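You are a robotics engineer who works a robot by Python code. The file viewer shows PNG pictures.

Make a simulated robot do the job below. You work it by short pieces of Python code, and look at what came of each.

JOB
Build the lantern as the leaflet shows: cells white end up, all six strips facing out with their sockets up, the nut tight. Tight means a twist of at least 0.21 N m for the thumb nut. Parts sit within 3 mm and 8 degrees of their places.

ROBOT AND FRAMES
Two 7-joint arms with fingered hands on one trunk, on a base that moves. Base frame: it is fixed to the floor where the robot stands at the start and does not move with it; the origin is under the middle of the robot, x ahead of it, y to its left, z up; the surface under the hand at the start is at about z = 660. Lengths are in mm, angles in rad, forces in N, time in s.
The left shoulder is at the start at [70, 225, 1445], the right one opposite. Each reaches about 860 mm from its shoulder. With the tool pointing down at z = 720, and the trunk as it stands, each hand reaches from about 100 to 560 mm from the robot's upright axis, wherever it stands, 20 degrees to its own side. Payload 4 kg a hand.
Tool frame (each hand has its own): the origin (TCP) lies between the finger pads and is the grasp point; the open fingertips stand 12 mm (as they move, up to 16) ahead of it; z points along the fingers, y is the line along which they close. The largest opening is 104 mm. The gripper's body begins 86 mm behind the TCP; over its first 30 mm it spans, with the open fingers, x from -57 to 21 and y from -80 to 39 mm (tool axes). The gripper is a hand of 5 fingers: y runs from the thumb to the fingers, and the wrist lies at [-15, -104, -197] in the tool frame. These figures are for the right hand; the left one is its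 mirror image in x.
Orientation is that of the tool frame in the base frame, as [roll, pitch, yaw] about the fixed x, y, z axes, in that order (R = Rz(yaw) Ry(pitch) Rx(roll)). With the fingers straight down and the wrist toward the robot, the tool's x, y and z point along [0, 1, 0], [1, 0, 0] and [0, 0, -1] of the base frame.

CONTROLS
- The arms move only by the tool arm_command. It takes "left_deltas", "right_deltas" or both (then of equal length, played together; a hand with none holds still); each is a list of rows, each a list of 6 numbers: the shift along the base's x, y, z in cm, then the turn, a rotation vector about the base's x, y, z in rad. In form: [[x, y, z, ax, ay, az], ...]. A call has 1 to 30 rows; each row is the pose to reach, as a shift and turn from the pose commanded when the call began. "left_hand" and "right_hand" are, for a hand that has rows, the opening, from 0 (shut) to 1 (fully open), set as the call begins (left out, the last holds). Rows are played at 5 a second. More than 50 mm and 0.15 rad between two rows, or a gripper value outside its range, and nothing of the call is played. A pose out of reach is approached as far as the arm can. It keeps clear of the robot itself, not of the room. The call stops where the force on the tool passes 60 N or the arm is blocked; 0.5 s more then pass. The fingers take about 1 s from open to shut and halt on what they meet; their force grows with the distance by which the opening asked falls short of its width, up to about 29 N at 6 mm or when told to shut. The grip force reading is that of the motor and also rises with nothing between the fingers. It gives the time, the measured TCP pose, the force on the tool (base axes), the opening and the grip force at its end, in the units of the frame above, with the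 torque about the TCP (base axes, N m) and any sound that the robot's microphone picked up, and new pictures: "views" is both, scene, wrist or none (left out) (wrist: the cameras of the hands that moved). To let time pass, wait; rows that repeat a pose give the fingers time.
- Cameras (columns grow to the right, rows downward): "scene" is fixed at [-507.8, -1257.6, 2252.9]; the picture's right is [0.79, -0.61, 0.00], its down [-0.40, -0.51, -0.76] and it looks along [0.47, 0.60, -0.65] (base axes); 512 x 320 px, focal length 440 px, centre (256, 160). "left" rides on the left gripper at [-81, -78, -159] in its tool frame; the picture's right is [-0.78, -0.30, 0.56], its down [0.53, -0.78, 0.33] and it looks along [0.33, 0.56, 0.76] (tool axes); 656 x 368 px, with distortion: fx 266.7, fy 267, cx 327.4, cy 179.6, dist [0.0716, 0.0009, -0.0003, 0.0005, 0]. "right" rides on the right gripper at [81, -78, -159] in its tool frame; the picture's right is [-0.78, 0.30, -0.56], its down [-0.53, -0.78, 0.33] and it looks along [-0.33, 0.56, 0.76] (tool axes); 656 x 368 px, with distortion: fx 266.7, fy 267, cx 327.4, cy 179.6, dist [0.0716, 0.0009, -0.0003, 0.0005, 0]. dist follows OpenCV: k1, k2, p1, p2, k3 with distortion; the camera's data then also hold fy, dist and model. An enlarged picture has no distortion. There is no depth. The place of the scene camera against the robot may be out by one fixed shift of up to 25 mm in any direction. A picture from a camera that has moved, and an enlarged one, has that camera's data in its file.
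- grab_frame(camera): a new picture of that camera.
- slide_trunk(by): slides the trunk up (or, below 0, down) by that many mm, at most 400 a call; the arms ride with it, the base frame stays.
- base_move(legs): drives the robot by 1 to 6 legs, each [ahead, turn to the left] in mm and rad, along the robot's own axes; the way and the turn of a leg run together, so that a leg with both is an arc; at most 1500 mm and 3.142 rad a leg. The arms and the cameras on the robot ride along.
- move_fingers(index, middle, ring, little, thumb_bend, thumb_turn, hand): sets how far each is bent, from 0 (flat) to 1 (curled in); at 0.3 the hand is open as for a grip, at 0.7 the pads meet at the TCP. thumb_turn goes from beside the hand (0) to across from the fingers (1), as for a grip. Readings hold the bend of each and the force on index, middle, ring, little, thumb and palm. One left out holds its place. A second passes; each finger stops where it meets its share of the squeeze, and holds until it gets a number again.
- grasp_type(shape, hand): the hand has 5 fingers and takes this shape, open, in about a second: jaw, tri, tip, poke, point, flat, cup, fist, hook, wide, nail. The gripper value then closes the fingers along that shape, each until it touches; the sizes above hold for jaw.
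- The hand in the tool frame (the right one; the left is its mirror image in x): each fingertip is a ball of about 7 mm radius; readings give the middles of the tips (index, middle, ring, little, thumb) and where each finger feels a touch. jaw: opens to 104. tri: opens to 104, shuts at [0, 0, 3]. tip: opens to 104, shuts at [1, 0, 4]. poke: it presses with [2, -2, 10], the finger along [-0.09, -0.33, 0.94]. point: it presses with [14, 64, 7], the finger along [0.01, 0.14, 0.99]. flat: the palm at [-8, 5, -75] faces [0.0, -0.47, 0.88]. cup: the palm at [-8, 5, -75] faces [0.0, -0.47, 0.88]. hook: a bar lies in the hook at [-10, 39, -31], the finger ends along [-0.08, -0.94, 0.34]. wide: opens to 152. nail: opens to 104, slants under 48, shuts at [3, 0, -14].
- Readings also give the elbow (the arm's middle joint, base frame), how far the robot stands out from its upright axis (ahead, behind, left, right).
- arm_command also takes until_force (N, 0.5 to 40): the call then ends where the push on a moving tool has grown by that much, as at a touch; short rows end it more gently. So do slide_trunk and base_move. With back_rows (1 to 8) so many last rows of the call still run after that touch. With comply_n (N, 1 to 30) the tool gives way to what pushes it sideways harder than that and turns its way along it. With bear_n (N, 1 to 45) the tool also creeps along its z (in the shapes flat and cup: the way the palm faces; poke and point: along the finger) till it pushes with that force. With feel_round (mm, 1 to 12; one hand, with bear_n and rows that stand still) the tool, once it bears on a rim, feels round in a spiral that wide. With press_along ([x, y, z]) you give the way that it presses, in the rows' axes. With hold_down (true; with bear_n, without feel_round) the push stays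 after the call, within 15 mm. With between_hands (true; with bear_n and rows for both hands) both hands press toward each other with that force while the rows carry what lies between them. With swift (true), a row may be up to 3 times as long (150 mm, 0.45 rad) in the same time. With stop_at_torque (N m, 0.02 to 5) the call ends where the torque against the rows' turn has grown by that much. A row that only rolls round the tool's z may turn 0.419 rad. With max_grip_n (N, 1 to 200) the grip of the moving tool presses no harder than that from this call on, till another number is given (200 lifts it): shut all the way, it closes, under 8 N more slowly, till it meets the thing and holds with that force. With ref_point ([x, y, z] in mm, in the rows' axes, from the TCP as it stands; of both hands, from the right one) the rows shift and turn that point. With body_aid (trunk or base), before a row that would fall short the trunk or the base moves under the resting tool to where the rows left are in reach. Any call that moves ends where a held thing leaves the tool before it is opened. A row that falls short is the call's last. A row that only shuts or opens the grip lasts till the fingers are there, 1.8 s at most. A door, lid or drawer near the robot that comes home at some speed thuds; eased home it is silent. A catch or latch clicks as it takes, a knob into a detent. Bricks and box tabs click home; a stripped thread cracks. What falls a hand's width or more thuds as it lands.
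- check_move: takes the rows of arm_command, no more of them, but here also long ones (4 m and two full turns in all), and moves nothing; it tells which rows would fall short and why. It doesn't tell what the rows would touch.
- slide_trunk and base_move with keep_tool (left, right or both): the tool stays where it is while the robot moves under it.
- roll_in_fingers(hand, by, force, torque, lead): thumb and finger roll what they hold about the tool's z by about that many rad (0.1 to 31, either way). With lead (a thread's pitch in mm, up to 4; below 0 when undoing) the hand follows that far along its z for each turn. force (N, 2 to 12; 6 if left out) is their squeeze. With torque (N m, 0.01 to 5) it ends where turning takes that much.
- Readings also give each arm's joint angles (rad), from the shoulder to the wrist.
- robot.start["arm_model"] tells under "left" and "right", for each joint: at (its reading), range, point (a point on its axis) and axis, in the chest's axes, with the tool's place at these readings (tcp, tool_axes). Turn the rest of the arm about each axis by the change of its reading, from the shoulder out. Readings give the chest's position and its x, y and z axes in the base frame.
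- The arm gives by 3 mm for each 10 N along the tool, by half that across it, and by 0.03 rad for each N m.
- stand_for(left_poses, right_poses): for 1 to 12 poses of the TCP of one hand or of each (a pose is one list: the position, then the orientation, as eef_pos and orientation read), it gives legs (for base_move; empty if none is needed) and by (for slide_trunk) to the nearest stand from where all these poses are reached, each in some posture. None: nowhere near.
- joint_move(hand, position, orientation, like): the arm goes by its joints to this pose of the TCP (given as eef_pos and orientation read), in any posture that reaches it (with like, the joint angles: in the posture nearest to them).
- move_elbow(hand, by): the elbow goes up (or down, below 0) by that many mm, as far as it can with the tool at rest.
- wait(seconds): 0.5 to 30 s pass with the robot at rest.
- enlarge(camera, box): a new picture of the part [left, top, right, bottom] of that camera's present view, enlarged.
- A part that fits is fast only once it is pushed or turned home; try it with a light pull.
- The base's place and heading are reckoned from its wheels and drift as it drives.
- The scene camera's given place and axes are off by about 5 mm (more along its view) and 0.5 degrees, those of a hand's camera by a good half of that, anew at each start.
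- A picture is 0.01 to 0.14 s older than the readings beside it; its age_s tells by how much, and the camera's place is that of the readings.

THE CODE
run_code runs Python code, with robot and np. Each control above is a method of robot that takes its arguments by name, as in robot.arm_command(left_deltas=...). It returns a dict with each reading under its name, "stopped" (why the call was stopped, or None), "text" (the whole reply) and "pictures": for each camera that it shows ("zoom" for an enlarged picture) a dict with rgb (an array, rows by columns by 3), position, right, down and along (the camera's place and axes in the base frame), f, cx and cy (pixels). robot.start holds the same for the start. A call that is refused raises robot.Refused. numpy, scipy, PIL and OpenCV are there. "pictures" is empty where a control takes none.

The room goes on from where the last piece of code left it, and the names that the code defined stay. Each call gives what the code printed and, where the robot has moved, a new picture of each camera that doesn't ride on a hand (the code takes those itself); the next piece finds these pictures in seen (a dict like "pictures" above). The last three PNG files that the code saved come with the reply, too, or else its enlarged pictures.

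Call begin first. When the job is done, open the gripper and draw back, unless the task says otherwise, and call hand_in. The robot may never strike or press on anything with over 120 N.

Request:
begin()

```text
The code runs in /workdir/runs/start0.
clock: 0.0
left_eef_pos: [504.6, 273.7, 960.0]
left_orientation: [3.141, 0.001, 1.57]
left_ft_force: [0.2, -0.3, 0.3]
left_wrist_torque: [-0.02, 0.0, -0.01]
left_finger_gap: 103.4
left_finger_force: 0.1
left_shape: jaw
left_bend: [0.3, 0.3, 0.3, 0.3, 0.3, 0.97]
left_finger forces: [0.1, 0.0, 0.1, 0.0, 0.0, 0.0]
left_fingertips: [[-6.3, 57.8, 2.5], [10.8, 58.3, 3.5], [27.9, 60.4, -0.2], [43.3, 57.0, -18.5], [-0.6, -58.5, 2.2]]
left_joint angles: [0.052, 0.52, -0.295, 1.745, 0.274, -1.025, 0.401]
left_elbow: [103.8, 382.6, 1156.8]
right_eef_pos: [593.7, -216.2, 1000.6]
right_orientation: [-3.141, 0.0, 1.569]
right_ft_force: [-0.1, 0.1, 1.0]
right_wrist_torque: [-0.01, -0.02, -0.02]
right_finger_gap: 103.6
right_finger_force: 0.1
right_shape: jaw
right_bend: [0.3, 0.3, 0.3, 0.3, 0.3, 0.97]
right_finger forces: [0.0, 0.0, 0.0, 0.1, 0.0, 0.0]
right_fingertips: [[5.8, 57.3, 2.9], [-10.4, 58.6, 3.7], [-27.4, 59.2, -0.3], [-42.2, 56.7, -18.7], [-0.3, -59.4, 2.3]]
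right_joint angles: [0.34, 0.3, -0.323, 1.545, 0.188, -1.161, 0.328]
right_elbow: [195.0, -315.4, 1152.9]
trunk travel left (down, up): [-940.0, 0.0]
robot x, y, heading: [3.3, -1.4, -0.004]
stands out: [669.0, 270.0, 459.0, 386.0]
chest position: [0.6, 0.9, 1444.8]
chest axes: [[1.0, 0.0, -0.0002], [0.0, 1.0, 0.0], [0.0002, 0.0, 1.0]]
at 0 s; pictures: scene
```

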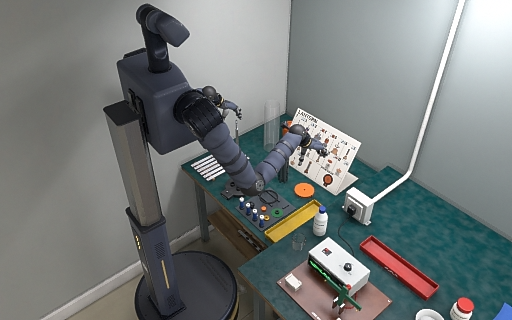

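```python
from PIL import Image
print(robot.start.keys())
print(robot.start['arm_model'])
def save(p,name,scale=1):
    im=Image.fromarray(p['rgb'])
    if scale!=1: im=im.resize((int(im.width*scale),int(im.height*scale)),Image.LANCZOS)
    im.save(name)
r=robot.enlarge(camera='scene',box=[170,90,390,250]); save(r['pictures']['zoom'],'z.png')
print({k:v for k,v in r['pictures']['zoom'].items() if k!='rgb'}, r['pictures']['zoom']['rgb'].shape)
for h in ['left','right']:
    r=robot.grab_frame(camera=h); save(r['pictures'][h],h+'.png',1.5)
    print({k:v for k,v in r['pictures'][h].items() if k!='rgb'})
```

```text
dict_keys(['stopped', 'text', 'clock', 'left_eef_pos', 'left_orientation', 'left_ft_force', 'left_wrist_torque', 'left_finger_gap', 'left_finger_force', 'left_shape', 'left_bend', 'left_finger forces', 'left_fingertips', 'left_joint angles', 'left_elbow', 'right_eef_pos', 'right_orientation', 'right_ft_force', 'right_wrist_torque', 'right_finger_gap', 'right_finger_force', 'right_shape', 'right_bend', 'right_finger forces', 'right_fingertips', 'right_joint angles', 'right_elbow', 'trunk travel left (down, up)', 'robot x, y, heading', 'stands out', 'chest position', 'chest axes', 'pictures', 'arm_model'])
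{'left': {'at': [0.05323, 0.51941, -0.29496, 1.74481, 0.27454, -1.02451, 0.40212], 'range': [[-1.15192, 2.96706], [-0.40143, 2.56563], [-2.56563, 2.56563], [0.03491, 2.51327], [-2.86234, 2.86234], [-2.00713, 2.00713], [-3.00197, 3.00197]], 'point': [[69.8, 154.9, 0.1], [69.8, 224.9, 0.1], [74.4, 274.1, -85.7], [104.3, 383.7, -287.8], [201.9, 359.4, -299.4], [400.1, 288.9, -287.1], [433.3, 288.9, -331.0]], 'axis': [[0.0, -1.0, 0.0], [0.9986, 0.0, 0.0533], [-0.0463, -0.4964, 0.8668], [-0.265, -0.8306, -0.4898], [-0.9406, 0.3345, -0.0584], [-0.3126, -0.9202, -0.2356], [-0.602, 0.0001, 0.7985]], 'slides': [False, False, False, False, False, False, False], 'tcp': [504.6, 273.9, -484.4], 'tool_axes': [[0.0001, 1.0, 0.0], [1.0, -0.0001, 0.0002], [0.0002, 0.0, -1.0]]}, 'right': {'at': [0.33964, 0.29967, -0.32289, 1.54444, 0.1878, -1.16029, 0.32777], 'range': [[-1.15192, 2.96706], [-0.40143, 2.56563], [-2.56563, 2.56563], [0.03491, 2.51327], [-2.86234, 2.86234], [-2.00713, 2.00713], [-3.00197, 3.00197]], 'point': [[69.8, -155.1, 0.1], [69.8, -225.1, 0.1], [101.3, -254.3, -89.1], [193.4, -316.4, -292.7], [291.8, -293.2, -290.6], [488.6, -230.9, -247.6], [521.7, -230.9, -291.5]], 'axis': [[0.0, -1.0, 0.0], [-0.9428, 0.0, -0.3333], [0.3184, -0.2951, -0.9008], [0.2058, -0.9061, 0.3696], [0.9334, 0.2952, 0.2039], [0.2571, -0.9468, 0.1938], [0.6019, 0.0, -0.7986]], 'slides': [False, False, False, False, False, False, False], 'tcp': [593.1, -215.9, -444.8], 'tool_axes': [[0.0, 1.0, 0.0], [1.0, 0.0, 0.0001], [0.0001, 0.0, -1.0]]}}
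{'position': array([ -507.8, -1257.6,  2252.9]), 'right': array([ 0.7888, -0.6146,  0.    ]), 'down': array([-0.3997, -0.513 , -0.7597]), 'along': array([ 0.4669,  0.5993, -0.6503]), 'f': 879.2, 'cx': 208.0, 'cy': 140.0, 'age_s': 0.066} (320, 512, 3)
{'position': array([ 426.4,  191.2, 1119.3]), 'right': array([-0.2956, -0.7766, -0.5565]), 'down': array([-0.778 ,  0.5337, -0.3315]), 'along': array([ 0.5544,  0.335 , -0.7618]), 'f': 266.7, 'cx': 327.4, 'cy': 179.6, 'fy': 267.0, 'dist': array([ 0.0716,  0.0009, -0.0003,  0.0005,  0.    ]), 'model': 'radial', 'age_s': 0.072}
{'position': array([ 514.3, -134.6, 1158.5]), 'right': array([ 0.2954, -0.7774,  0.5553]), 'down': array([-0.7771, -0.5336, -0.3337]), 'along': array([ 0.5557, -0.333 , -0.7618]), 'f': 266.7, 'cx': 327.4, 'cy': 179.6, 'fy': 267.0, 'dist': array([ 0.0716,  0.0009, -0.0003,  0.0005,  0.    ]), 'model': 'radial', 'age_s': 0.08}
at 0 s; pictures: z.png, left.png, right.png
```

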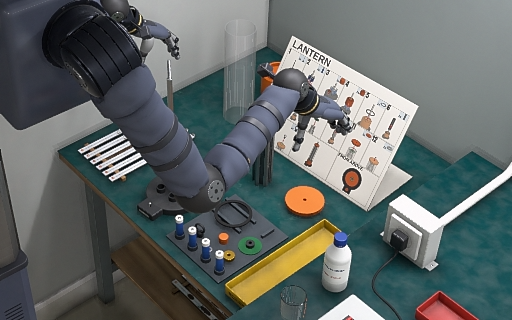

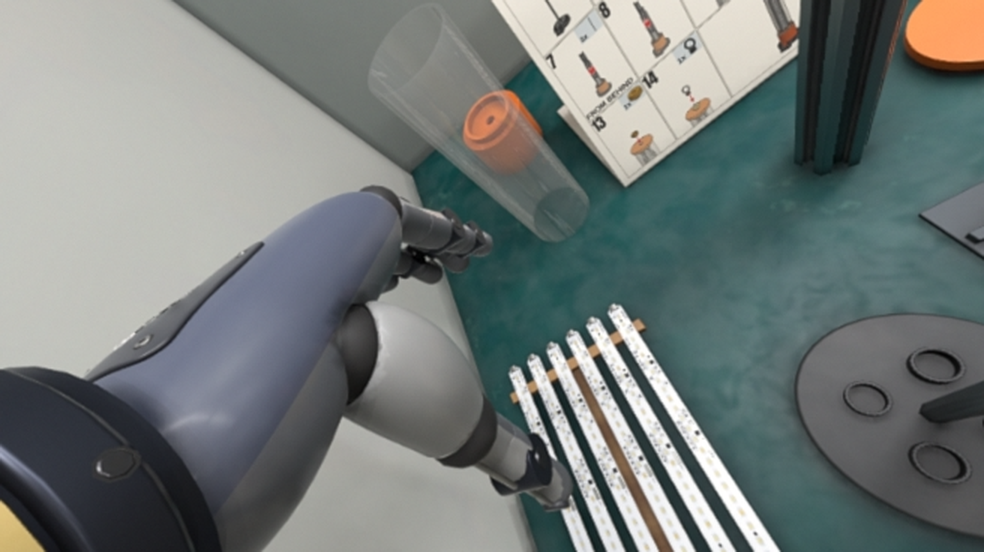

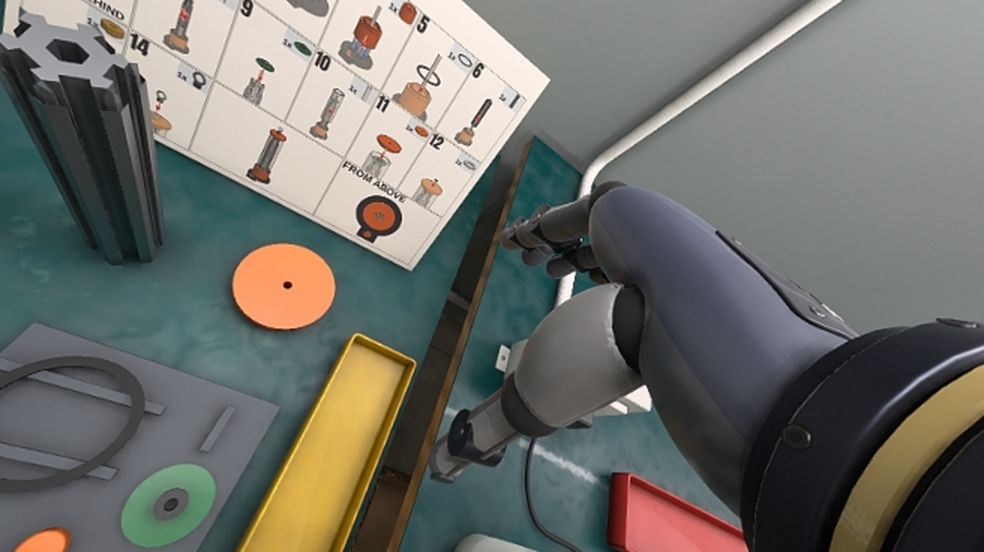

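```python
r=robot.enlarge(camera='scene',box=[275,100,375,200]); save(r['pictures']['zoom'],'z1.png',2.5)
print(r['pictures']['zoom']['rgb'].shape)
r=robot.enlarge(camera='scene',box=[215,170,315,240]); save(r['pictures']['zoom'],'z2.png',2)
r=robot.enlarge(camera='right',box=[60,0,380,200]); save(r['pictures']['zoom'],'z3.png',2)
print(r['pictures']['zoom']['rgb'].shape)
```

```text
(320, 512, 3)
(373, 656, 3)
at 0 s; pictures: z1.png, z2.png, z3.png
```

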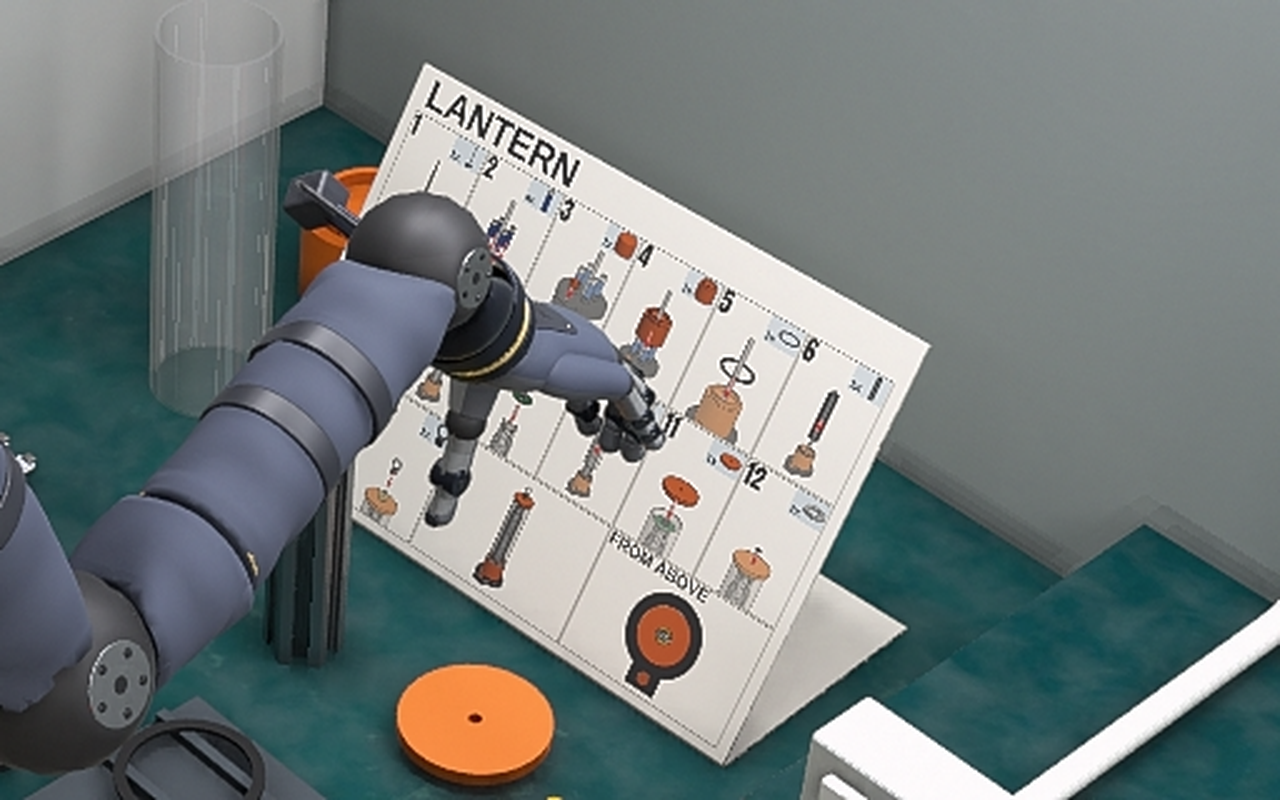

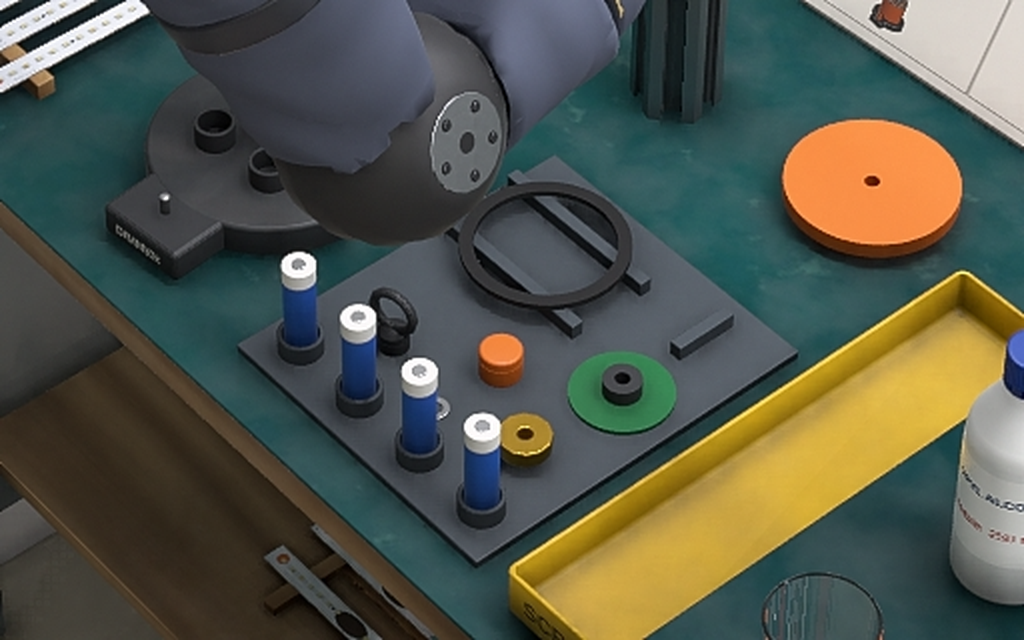

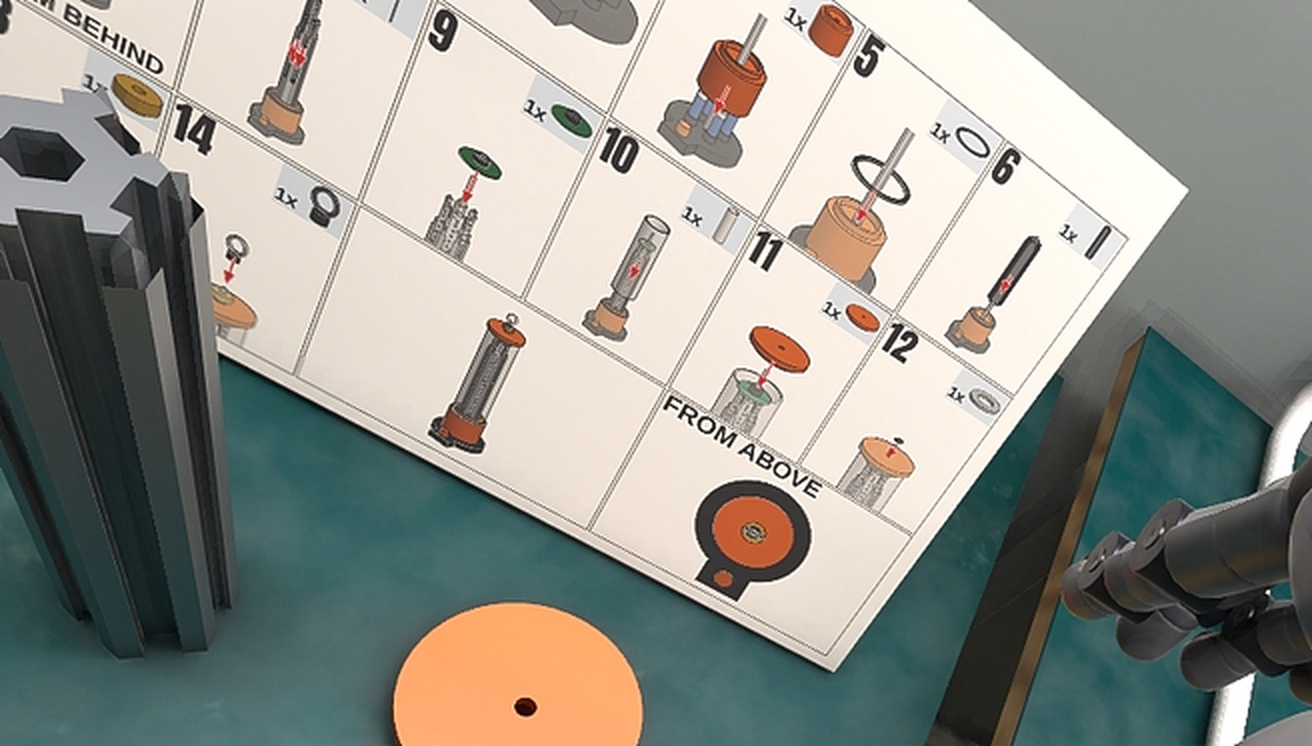

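```python
lib = r'''
import numpy as np, cv2, pickle
from PIL import Image, ImageDraw
from scipy.spatial.transform import Rotation as Rot
np.set_printoptions(precision=2, suppress=True, linewidth=160)
S={'last':robot.start}
def save(p,name,scale=1):
    im=Image.fromarray(p['rgb'] if isinstance(p,dict) else p)
    if scale!=1: im=im.resize((int(im.width*scale),int(im.height*scale)),Image.LANCZOS)
    im.save(name)
def upd(r):
    if 'left_eef_pos' in r: S['last']=r
    return r
def pos(h): return np.array(S['last'][h+'_eef_pos'],float)
def rot(h): return Rot.from_euler('xyz',S['last'][h+'_orientation']).as_matrix()
def eul(R): return [float(a) for a in Rot.from_matrix(R).as_euler('xyz')]
def ray(p,u,v):
    fx=p['f']; fy=p.get('fy',fx)
    x=(u-p['cx'])/fx; y=(v-p['cy'])/fy
    if 'dist' in p and p['dist'] is not None:
        K=np.array([[fx,0,p['cx']],[0,fy,p['cy']],[0,0,1.]])
        x,y=cv2.undistortPoints(np.array([[[u,v]]],float),K,np.array(p['dist'],float))[0,0]
    d=np.array(p['along'])+x*np.array(p['right'])+y*np.array(p['down'])
    return np.array(p['position'],float),d/np.linalg.norm(d)
def onz(p,u,v,z):
    o,d=ray(p,u,v); return o+d*(z-o[2])/d[2]
def proj(p,P):
    P=np.atleast_2d(np.array(P,float))-np.array(p['position'])
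    z=P@np.array(p['along']); x=P@np.array(p['right'])/z; y=P@np.array(p['down'])/z
    if 'dist' in p and p['dist'] is not None:
        k1,k2,p1,p2,k3=p['dist']; r2=x*x+y*y; g=1+k1*r2+k2*r2*r2+k3*r2**3
        x,y=x*g+2*p1*x*y+p2*(r2+2*x*x), y*g+p1*(r2+2*y*y)+2*p2*x*y
    out=np.stack([p['cx']+p['f']*x,p['cy']+p.get('fy',p['f'])*y],1)
    return out[0] if len(out)==1 else out
def tri(rays):
    A=np.zeros((3,3));b=np.zeros(3)
    for o,d in rays:
        M=np.eye(3)-np.outer(d,d);A+=M;b+=M@o
    P=np.linalg.solve(A,b)
    return P,[float(np.linalg.norm(np.cross(P-o,d))) for o,d in rays]
def Rx(a): return Rot.from_rotvec([a,0,0]).as_matrix()
def Ry(a): return Rot.from_rotvec([0,a,0]).as_matrix()
def Rz(a): return Rot.from_rotvec([0,0,a]).as_matrix()
RD=np.array([[0,1,0],[1,0,0],[0,0,-1.]])
D=np.pi/180
'''
open('lib1.py','w').write(lib); exec(lib)
sc=robot.start['pictures']['scene']
for n,(u,v,z) in dict(leafR=(330,195,660),cap=(305,190,672),cellR=(262,217,735),cellL=(244,196,735),strip0=(190,163,675),tube=(273,148,660),col=(284,182,660),base=(243,186,680),tray=(262,241,660)).items():
    print(n,onz(sc,u,v,z))
```

```text
leafR [ 764.8  -237.93  660.  ]
cap [ 679.99 -141.33  672.  ]
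cellR [ 355.42 -194.6   735.  ]
cellL [371.26 -34.64 735.  ]
strip0 [324.49 398.75 675.  ]
tube [778.32 234.03 660.  ]
col [642.67 -20.71 660.  ]
base [442.26  70.74 680.  ]
tray [ 306.54 -257.08  660.  ]
at 0 s; pictures: none, as the robot has not moved
```

```python
lib2 = r'''
CAM={'left':dict(p=np.array([-81,-78,-159.]),r=[-0.78,-0.30,0.56],d=[0.53,-0.78,0.33],a=[0.33,0.56,0.76]),
     'right':dict(p=np.array([81,-78,-159.]),r=[-0.78,0.30,-0.56],d=[-0.53,-0.78,0.33],a=[-0.33,0.56,0.76])}
for h in CAM:
    M=np.array([CAM[h]['r'],CAM[h]['d'],CAM[h]['a']]).T
    u,s,vt=np.linalg.svd(M); CAM[h]['R']=u@vt
CMD={h:[np.array(robot.start[h+'_eef_pos'],float),Rot.from_euler('xyz',robot.start[h+'_orientation']).as_matrix()] for h in ['left','right']}
def brief(r,h=None):
    for hh in ([h] if h else ['left','right']):
        print(hh,'pos',np.array(r[hh+'_eef_pos']),'rpy',np.round(np.array(r[hh+'_orientation'])/D,1),'F',r[hh+'_ft_force'],'T',r[hh+'_wrist_torque'],'gap',r[hh+'_finger_gap'],'ff',r[hh+'_finger forces'])
    if r.get('stopped'): print('   STOPPED:',r['stopped'])
def rows_to(P0,R0,P1,R1,step=40,astep=0.12,n=None):
    dP=np.array(P1,float)-P0; rv=Rot.from_matrix(R1@R0.T).as_rotvec()
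    if n is None: n=max(1,int(np.ceil(max(np.linalg.norm(dP)/step,np.linalg.norm(rv)/astep))))
    return [list(map(float,np.r_[dP*k/n/10,rv*k/n])) for k in range(1,n+1)]
def chk(h,P,R):
    r=robot.check_move(**{h+'_deltas':rows_to(pos(h),rot(h),P,R,n=10)})
    return r['text']
def campose(h,C,T,up=(0,0,1),roll=0):
    C=np.array(C,float);a=np.array(T,float)-C;a/=np.linalg.norm(a)
    r=np.cross(a,up);r/=np.linalg.norm(r);d=np.cross(a,r)
    Rc=np.array([r,d,a]).T@Rz(roll)
    R=Rc@CAM[h]['R'].T
    return C-R@CAM[h]['p'],R
PICS={}
def grab(h,name=None,scale=1.5):
    p=robot.grab_frame(camera=h)['pictures'][h]
    if name: PICS[name]=p; save(p,name+'.png',scale)
    return p
def zoom(h,box,name=None,scale=1.5):
    p=robot.enlarge(camera=h,box=[int(round(b)) for b in box])['pictures']['zoom']
    if name: PICS[name]=p; save(p,name+'.png',scale)
    return p
'''
open('lib2.py','w').write(lib2); exec(lib2)
z=zoom('scene',[200,90,290,200],'z',2.5)
print({k:v for k,v in z.items() if k!='rgb'},z['rgb'].shape)
print(robot.check_move(right_deltas=[[0,0,10,0,0,0]]))
```

```text
{'position': array([ -507.8, -1257.6,  2252.9]), 'right': array([ 0.79, -0.61,  0.  ]), 'down': array([-0.4 , -0.51, -0.76]), 'along': array([ 0.47,  0.6 , -0.65]), 'f': 1278.8, 'cx': 288.0, 'cy': 203.6, 'age_s': 0.066} (320, 512, 3)
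{'stopped': None, 'text': 'every row is in reach\nright fingertips at the last pose, as now bent (base frame): [[651.0, -210.0, 1097.0], [652.0, -227.0, 1096.0], [652.0, -244.0, 1100.0], [650.0, -259.0, 1119.0], [534.0, -216.0, 1098.0]]', 'every row is in reach': '', 'right fingertips at the last pose, as now bent (base frame)': [[651.0, -210.0, 1097.0], [652.0, -227.0, 1096.0], [652.0, -244.0, 1100.0], [650.0, -259.0, 1119.0], [534.0, -216.0, 1098.0]], 'pictures': {}}
at 0 s; pictures: scene, z.png
```

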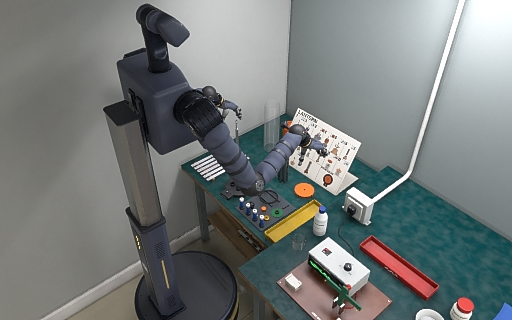

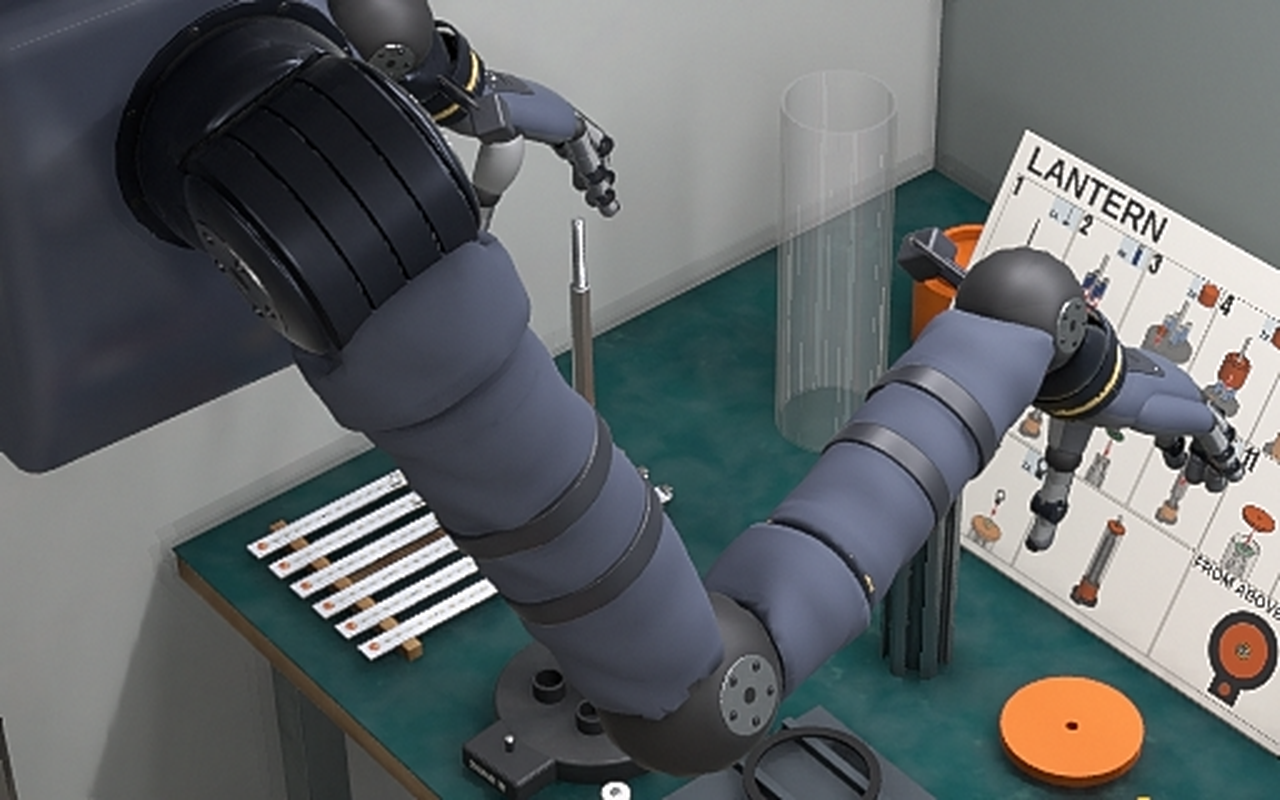

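```python
pl=grab('left'); pr=grab('right')
B=onz(pl,620,274,680); print('rod base',B)
o,d=ray(z,231,88)
t=np.dot(B[:2]-o[:2],d[:2])/np.dot(d[:2],d[:2]); print('rod top',o+d*t)
T=onz(pl,560/1.5,215/1.5,660); print('tube',T, onz(z,832/2.5,420/2.5,660))
o,d=ray(z,838/2.5,100/2.5); t=np.dot(T[:2]-o[:2],d[:2])/np.dot(d[:2],d[:2]); print('tube top',o+d*t)
C=onz(pr,125/1.5,245/1.5,660); print('col',C)
o,d=ray(pr,66/1.5,50/1.5); t=np.dot(C[:2]-o[:2],d[:2])/np.dot(d[:2],d[:2]); print('col top',o+d*t)
print('leaf bottom', onz(pr,412/1.5,270/1.5,660), onz(pl,626/1.5,186/1.5,660))
print('leaf top R',tri([ray(pr,549/1.5,79/1.5),ray(sc,362,143)]))
print('housing',tri([ray(pl,490/1.5,120/1.5),ray(z,975/2.5,240/2.5)]))
for C_,T_ in [((600,-60,1100),(830,0,780)),((560,-100,1120),(830,-10,780))]:
  for roll in [0,-0.3,-0.6]:
    P,R=campose('right',C_,T_,roll=roll); print(roll,P,np.array(eul(R))/D,chk('right',P,R)[:150])
```

```text
rod base [426.67 106.35 680.  ]
rod top [ 435.88   99.95 1079.79]
tube [770.67 264.43 660.  ] [772.44 241.37 660.  ]
tube top [781.22 255.45 949.84]
col [654.23  17.2  660.  ]
col top [656.15  15.39 913.47]
leaf bottom [ 798.06 -237.79  660.  ] [748.26 173.59 660.  ]
leaf top R (array([ 962.33, -228.34,  904.88]), [7.310414452624116, 7.310414452623764])
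housing (array([949.52, 278.97, 729.38]), [5.028032041723262, 5.028032041723373])
0 [682.18 -36.15 925.06] [178.79 -35.88  88.1 ] every row is in reach
right fingertips at the last pose, as now bent (base frame): [[740.0, -32.0, 927.0], [741.0, -45.0, 916.0], [740.0, -61.0, 909.0
-0.3 [685.57 -46.27 925.6 ] [176.9  -25.78 102.9 ] every row is in reach
right fingertips at the last pose, as now bent (base frame): [[741.0, -28.0, 928.0], [745.0, -42.0, 920.0], [749.0, -59.0, 916.0
-0.6 [691.18 -55.03 927.99] [177.86 -15.59 116.4 ] right hand would fall short: row 10 (row 10: the arm is stretched; short by 6.0 mm and 0.017 rad; the last pose is in reach with the trunk moved by -1
0 [649.91 -67.58 950.32] [174.81 -36.76  94.27] every row is in reach
right fingertips at the last pose, as now bent (base frame): [[707.0, -59.0, 955.0], [709.0, -72.0, 944.0], [710.0, -88.0, 937.0
-0.3 [653.93 -77.45 950.9 ] [173.21 -25.83 108.33] every row is in reach
right fingertips at the last pose, as now bent (base frame): [[707.0, -55.0, 957.0], [713.0, -69.0, 948.0], [718.0, -85.0, 945.0
-0.6 [659.97 -85.87 953.47] [174.49 -14.89 121.1 ] every row is in reach
right fingertips at the last pose, as now bent (base frame): [[706.0, -51.0, 957.0], [716.0, -64.0, 952.0], [725.0, -80.0, 951.0
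at 0 s; pictures: scene
```

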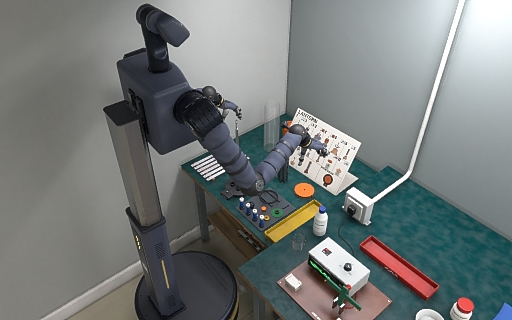

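```python
lib3 = r'''
def cmd(h,rows,hand=None,quiet=False,**kw):
    a={h+'_deltas':[[float(x) for x in r] for r in rows]}
    if hand is not None: a[h+'_hand']=float(hand)
    r=upd(robot.arm_command(**a,**kw))
    if not quiet: brief(r,h)
    elif r.get('stopped'): print('STOPPED',r['stopped'])
    return r
def mv(h,P=None,R=None,hand=None,step=35,astep=0.12,quiet=False,check=True,hold=0,**kw):
    P0,R0=pos(h),rot(h)
    P=P0 if P is None else np.array(P,float); R=R0 if R is None else R
    rows=rows_to(P0,R0,P,R,step,astep)
    if len(rows)+hold>30: rows=rows_to(P0,R0,P,R,n=30-hold)
    if check:
        t=robot.check_move(**{h+'_deltas':rows})['text']
        if not t.startswith('every row is in reach'):
            raise RuntimeError('NOT IN REACH: '+t[:600])
    return cmd(h,rows+[rows[-1]]*hold,hand,quiet,**kw)
def rel(h,d=(0,0,0),rv=(0,0,0),**kw):
    return mv(h,pos(h)+np.array(d,float),Rot.from_rotvec(rv).as_matrix()@rot(h),**kw)
'''
open('lib3.py','w').write(lib3); exec(lib3)
P,R=campose('right',(600,-110,1150),(860,-60,790),roll=-0.1); print(P,np.array(eul(R))/D)
r=mv('right',P,R); print(r['text'])
p=grab('right','a',2)
```

```text
[683.37 -95.23 974.62] [178.11 -32.51  89.35]
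right pos [682.5 -93.9 974.4] rpy [178.2 -32.4  89.3] F [-0.8, 0.3, -0.2] T [-0.03, 0.01, 0.0] gap 103.8 ff [0.1, 0.0, 0.1, 0.0, 0.0, 0.0]
clock: 1.6
left_eef_pos: [504.4, 273.3, 960.2]
left_orientation: [3.141, 0.001, 1.57]
left_ft_force: [-0.7, 0.8, 0.7]
left_wrist_torque: [0.0, 0.0, -0.02]
left_finger_gap: 103.4
left_finger_force: 0.1
left_shape: jaw
left_bend: [0.3, 0.3, 0.3, 0.3, 0.3, 0.97]
left_finger forces: [0.1, 0.0, 0.1, 0.0, 0.0, 0.1]
left_fingertips: [[-6.3, 57.8, 2.5], [10.8, 58.3, 3.5], [27.9, 60.4, -0.2], [43.3, 57.0, -18.5], [-0.6, -58.5, 2.2]]
left_joint angles: [0.054, 0.52, -0.295, 1.745, 0.276, -1.025, 0.401]
left_elbow: [106.6, 383.9, 1157.9]
right_eef_pos: [682.5, -93.9, 974.4]
right_orientation: [3.11, -0.566, 1.559]
right_ft_force: [-0.8, 0.3, -0.2]
right_wrist_torque: [-0.03, 0.01, 0.0]
right_finger_gap: 103.8
right_finger_force: 0.1
right_shape: jaw
right_bend: [0.3, 0.3, 0.3, 0.3, 0.3, 0.97]
right_finger forces: [0.1, 0.0, 0.1, 0.0, 0.0, 0.0]
right_fingertips: [[5.8, 57.3, 2.9], [-10.4, 58.6, 3.7], [-27.4, 59.2, -0.3], [-42.2, 56.7, -18.7], [-0.3, -59.4, 2.3]]
right_joint angles: [0.595, 0.134, -0.358, 0.918, 0.759, -0.693, 0.178]
right_elbow: [268.8, -262.4, 1184.7]
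right joints allow a turn about the tool's z of: [1.396, -0.698]
trunk travel left (down, up): [-940.0, 0.0]
robot x, y, heading: [3.3, -1.4, -0.004]
stands out: [757.0, 270.0, 458.0, 329.0]
chest position: [0.2, -0.6, 1444.6]
chest axes: [[1.0, 0.0, 0.0003], [0.0, 1.0, 0.0004], [-0.0003, -0.0004, 1.0]]
at 2 s; pictures: scene, a.png
```

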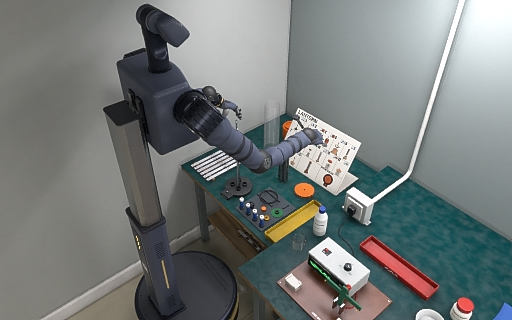

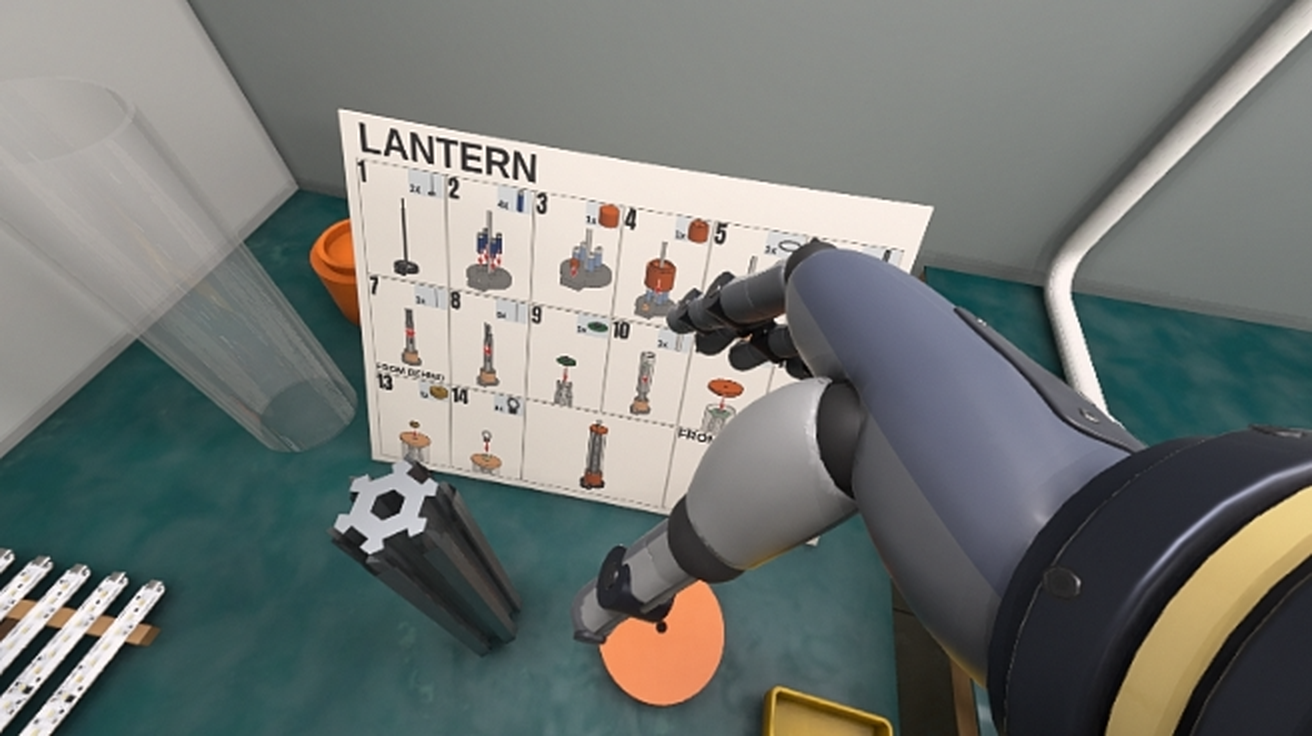

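```python
zoom('right',[175,75,275,165],'z1',2)
zoom('right',[260,90,365,165],'z2',2)
zoom('right',[180,135,300,205],'z3',2)
```

```text
at 2 s; pictures: z1.png, z2.png, z3.png
```

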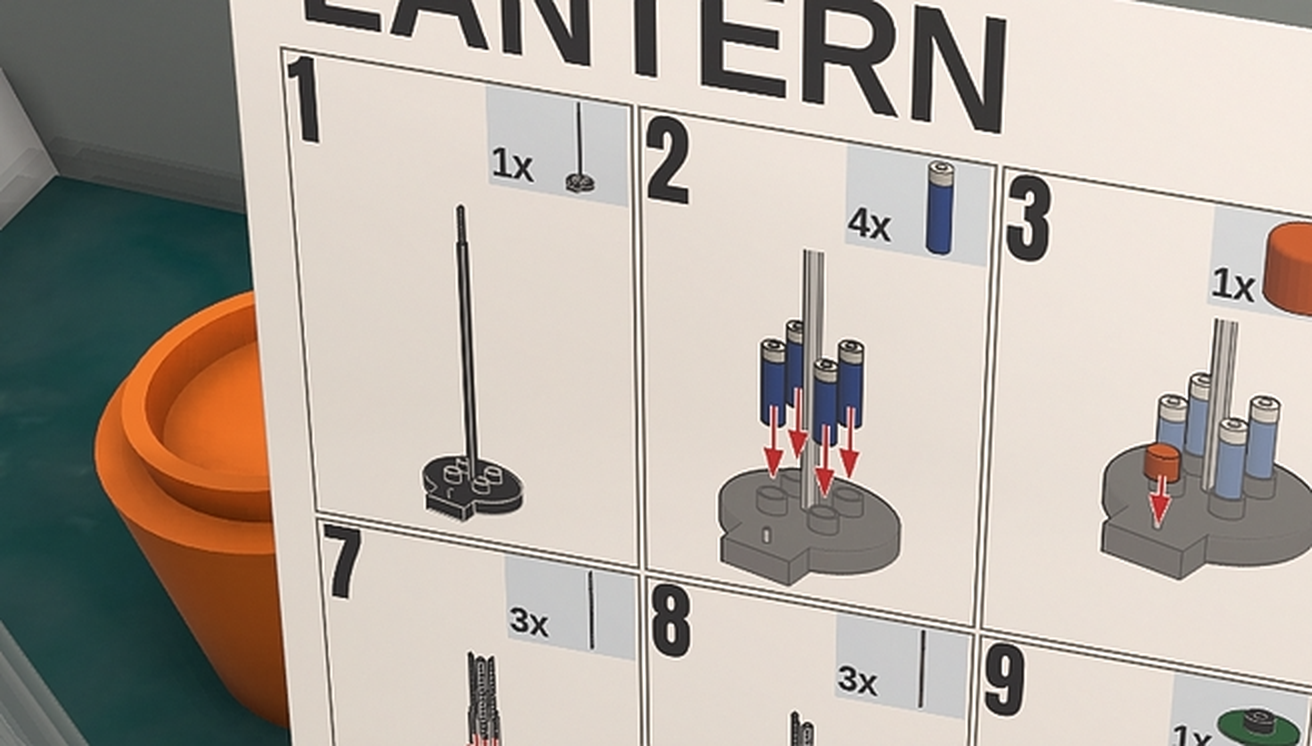

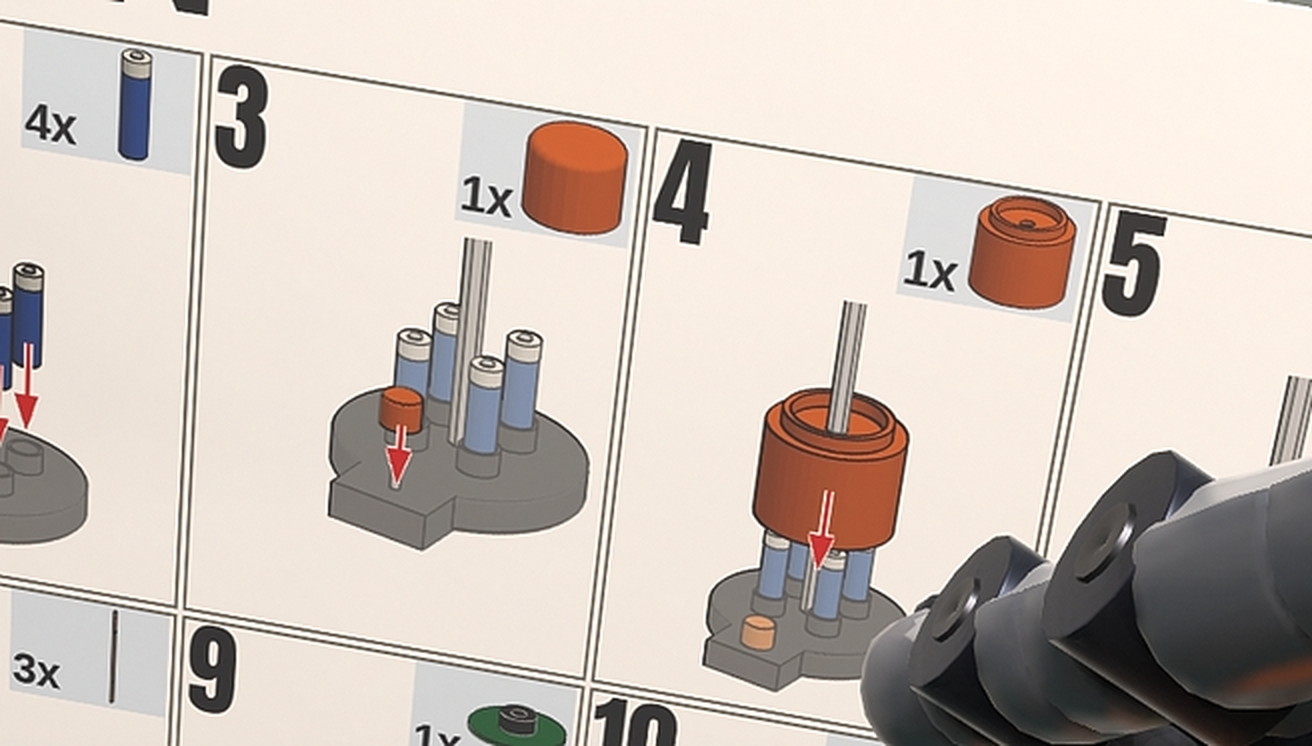

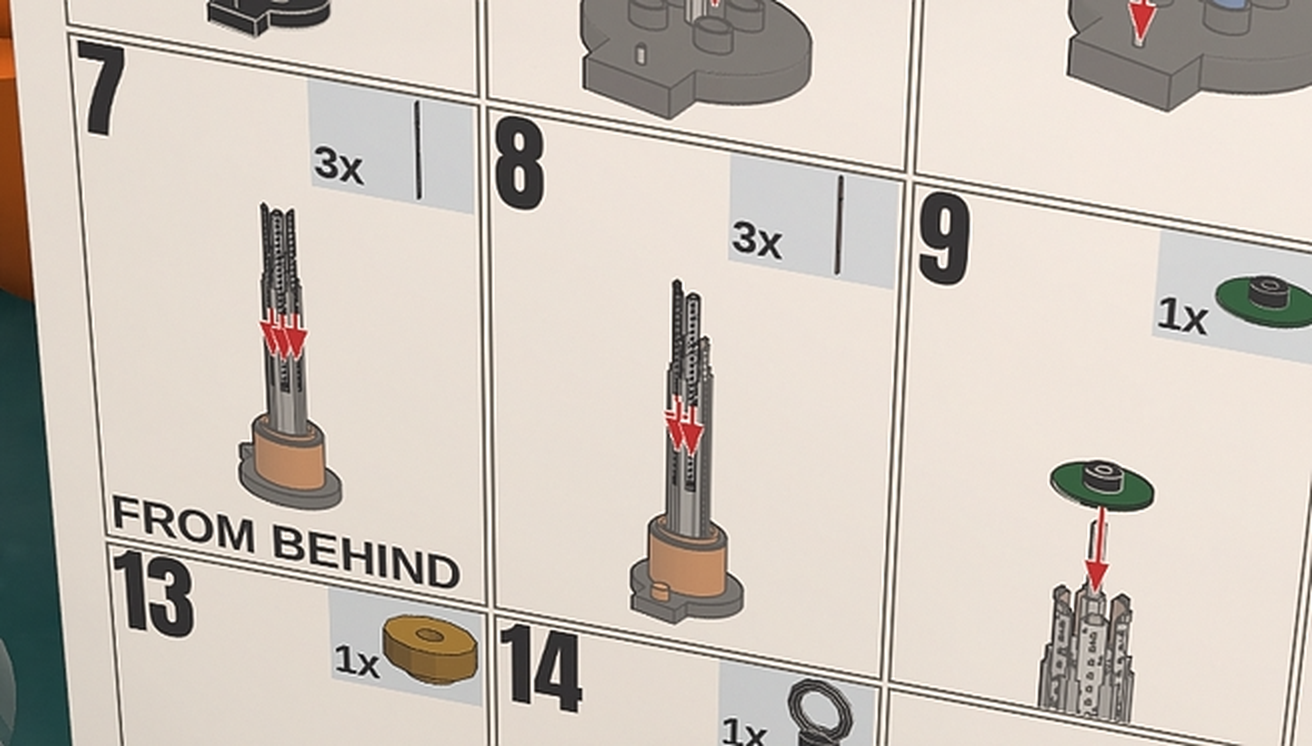

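```python
zoom('right',[185,185,315,250],'z1',2)
zoom('right',[160,222,240,290],'z2',2)
zoom('right',[185,148,260,200],'z3',2)
```

```text
at 2 s; pictures: z1.png, z2.png, z3.png
```

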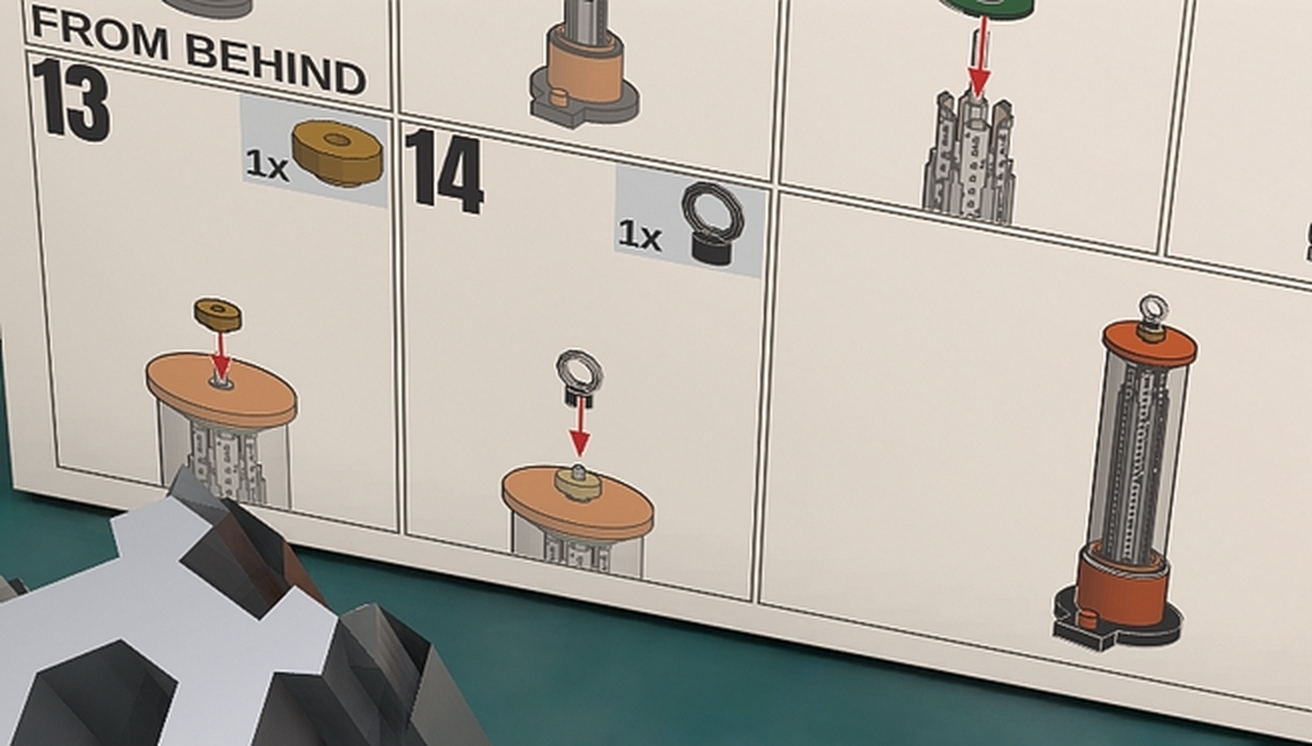

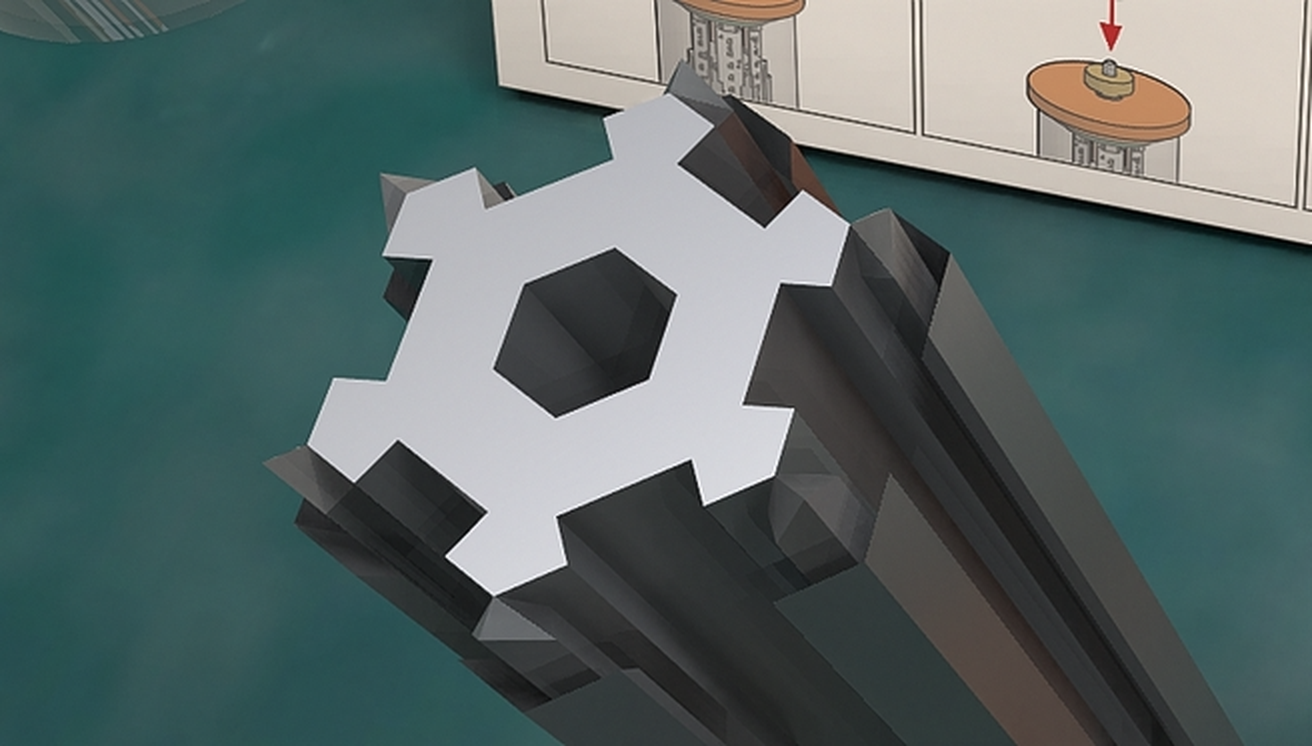

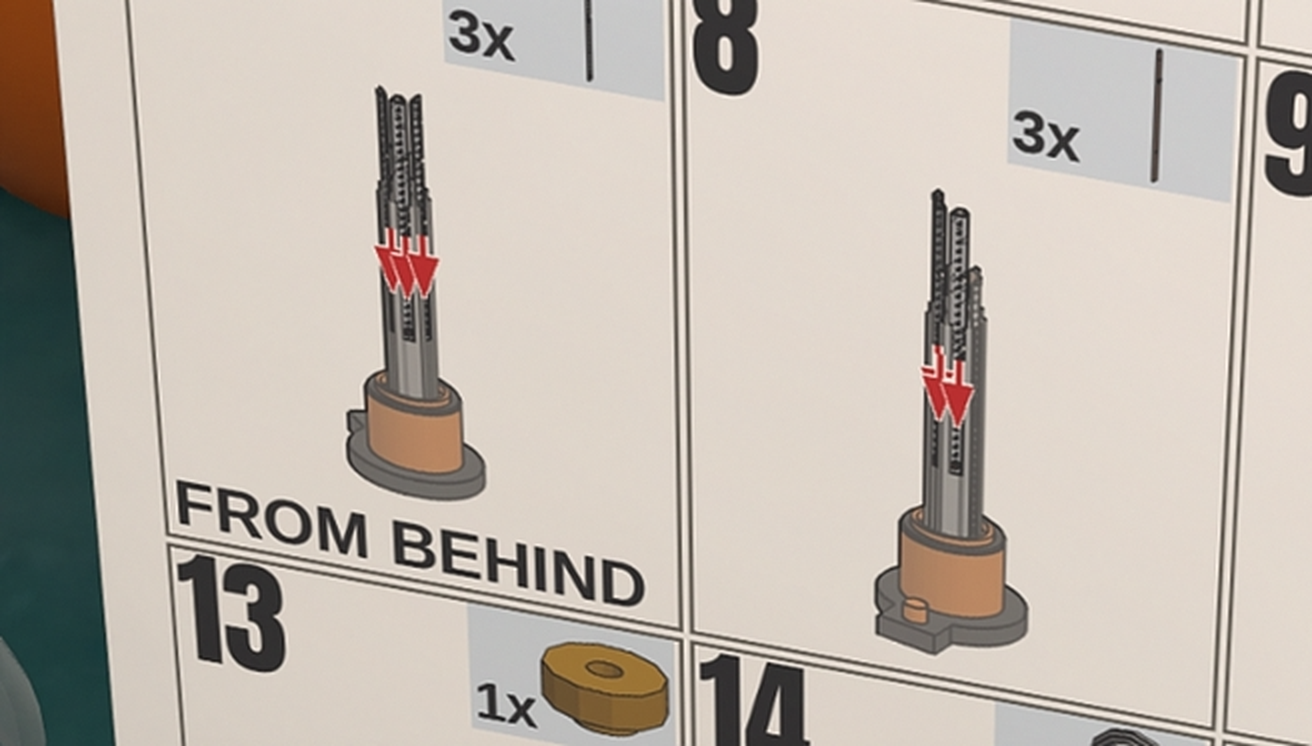

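```python
def snap(h,name,scale=2,show=True):
    p=grab(h); p['tcp']=pos(h); p['R']=rot(h); p['hand']=h; PICS[name]=p
    if show: save(p,name+'.png',scale)
    return p
snap('right','r0',show=False)
mv('right',(560,-200,960),RD)
snap('right','r1')
mv('right',(400,-230,900),RD)
snap('right','r2')
P,R=campose('right',(380,-110,1020),(450,-130,660),up=(1,0,0)); print(P,np.array(eul(R))/D)
mv('right',P,R)
snap('right','r3')
```

```text
right pos [ 562.  -200.5  961.5] rpy [179.7   0.   90. ] F [0.1, -0.5, 1.0] T [-0.02, 0.02, 0.02] gap 103.8 ff [0.1, 0.1, 0.0, 0.0, 0.1, 0.0]
right pos [ 395.9 -231.4  899.2] rpy [-179.8   -0.1   89.9] F [-0.7, -0.5, 0.4] T [-0.01, 0.0, 0.0] gap 103.8 ff [0.0, 0.0, 0.0, 0.0, 0.1, 0.0]
[ 381.49 -118.48  825.44] [-155.66  -22.65   60.02]
right pos [ 383.6 -116.2  825.2] rpy [-155.6  -23.    60.2] F [-0.9, -1.1, 0.1] T [-0.02, -0.03, -0.02] gap 103.8 ff [0.0, 0.0, 0.0, 0.0, 0.0, 0.1]
at 6 s; pictures: scene, r1.png, r2.png, r3.png
```

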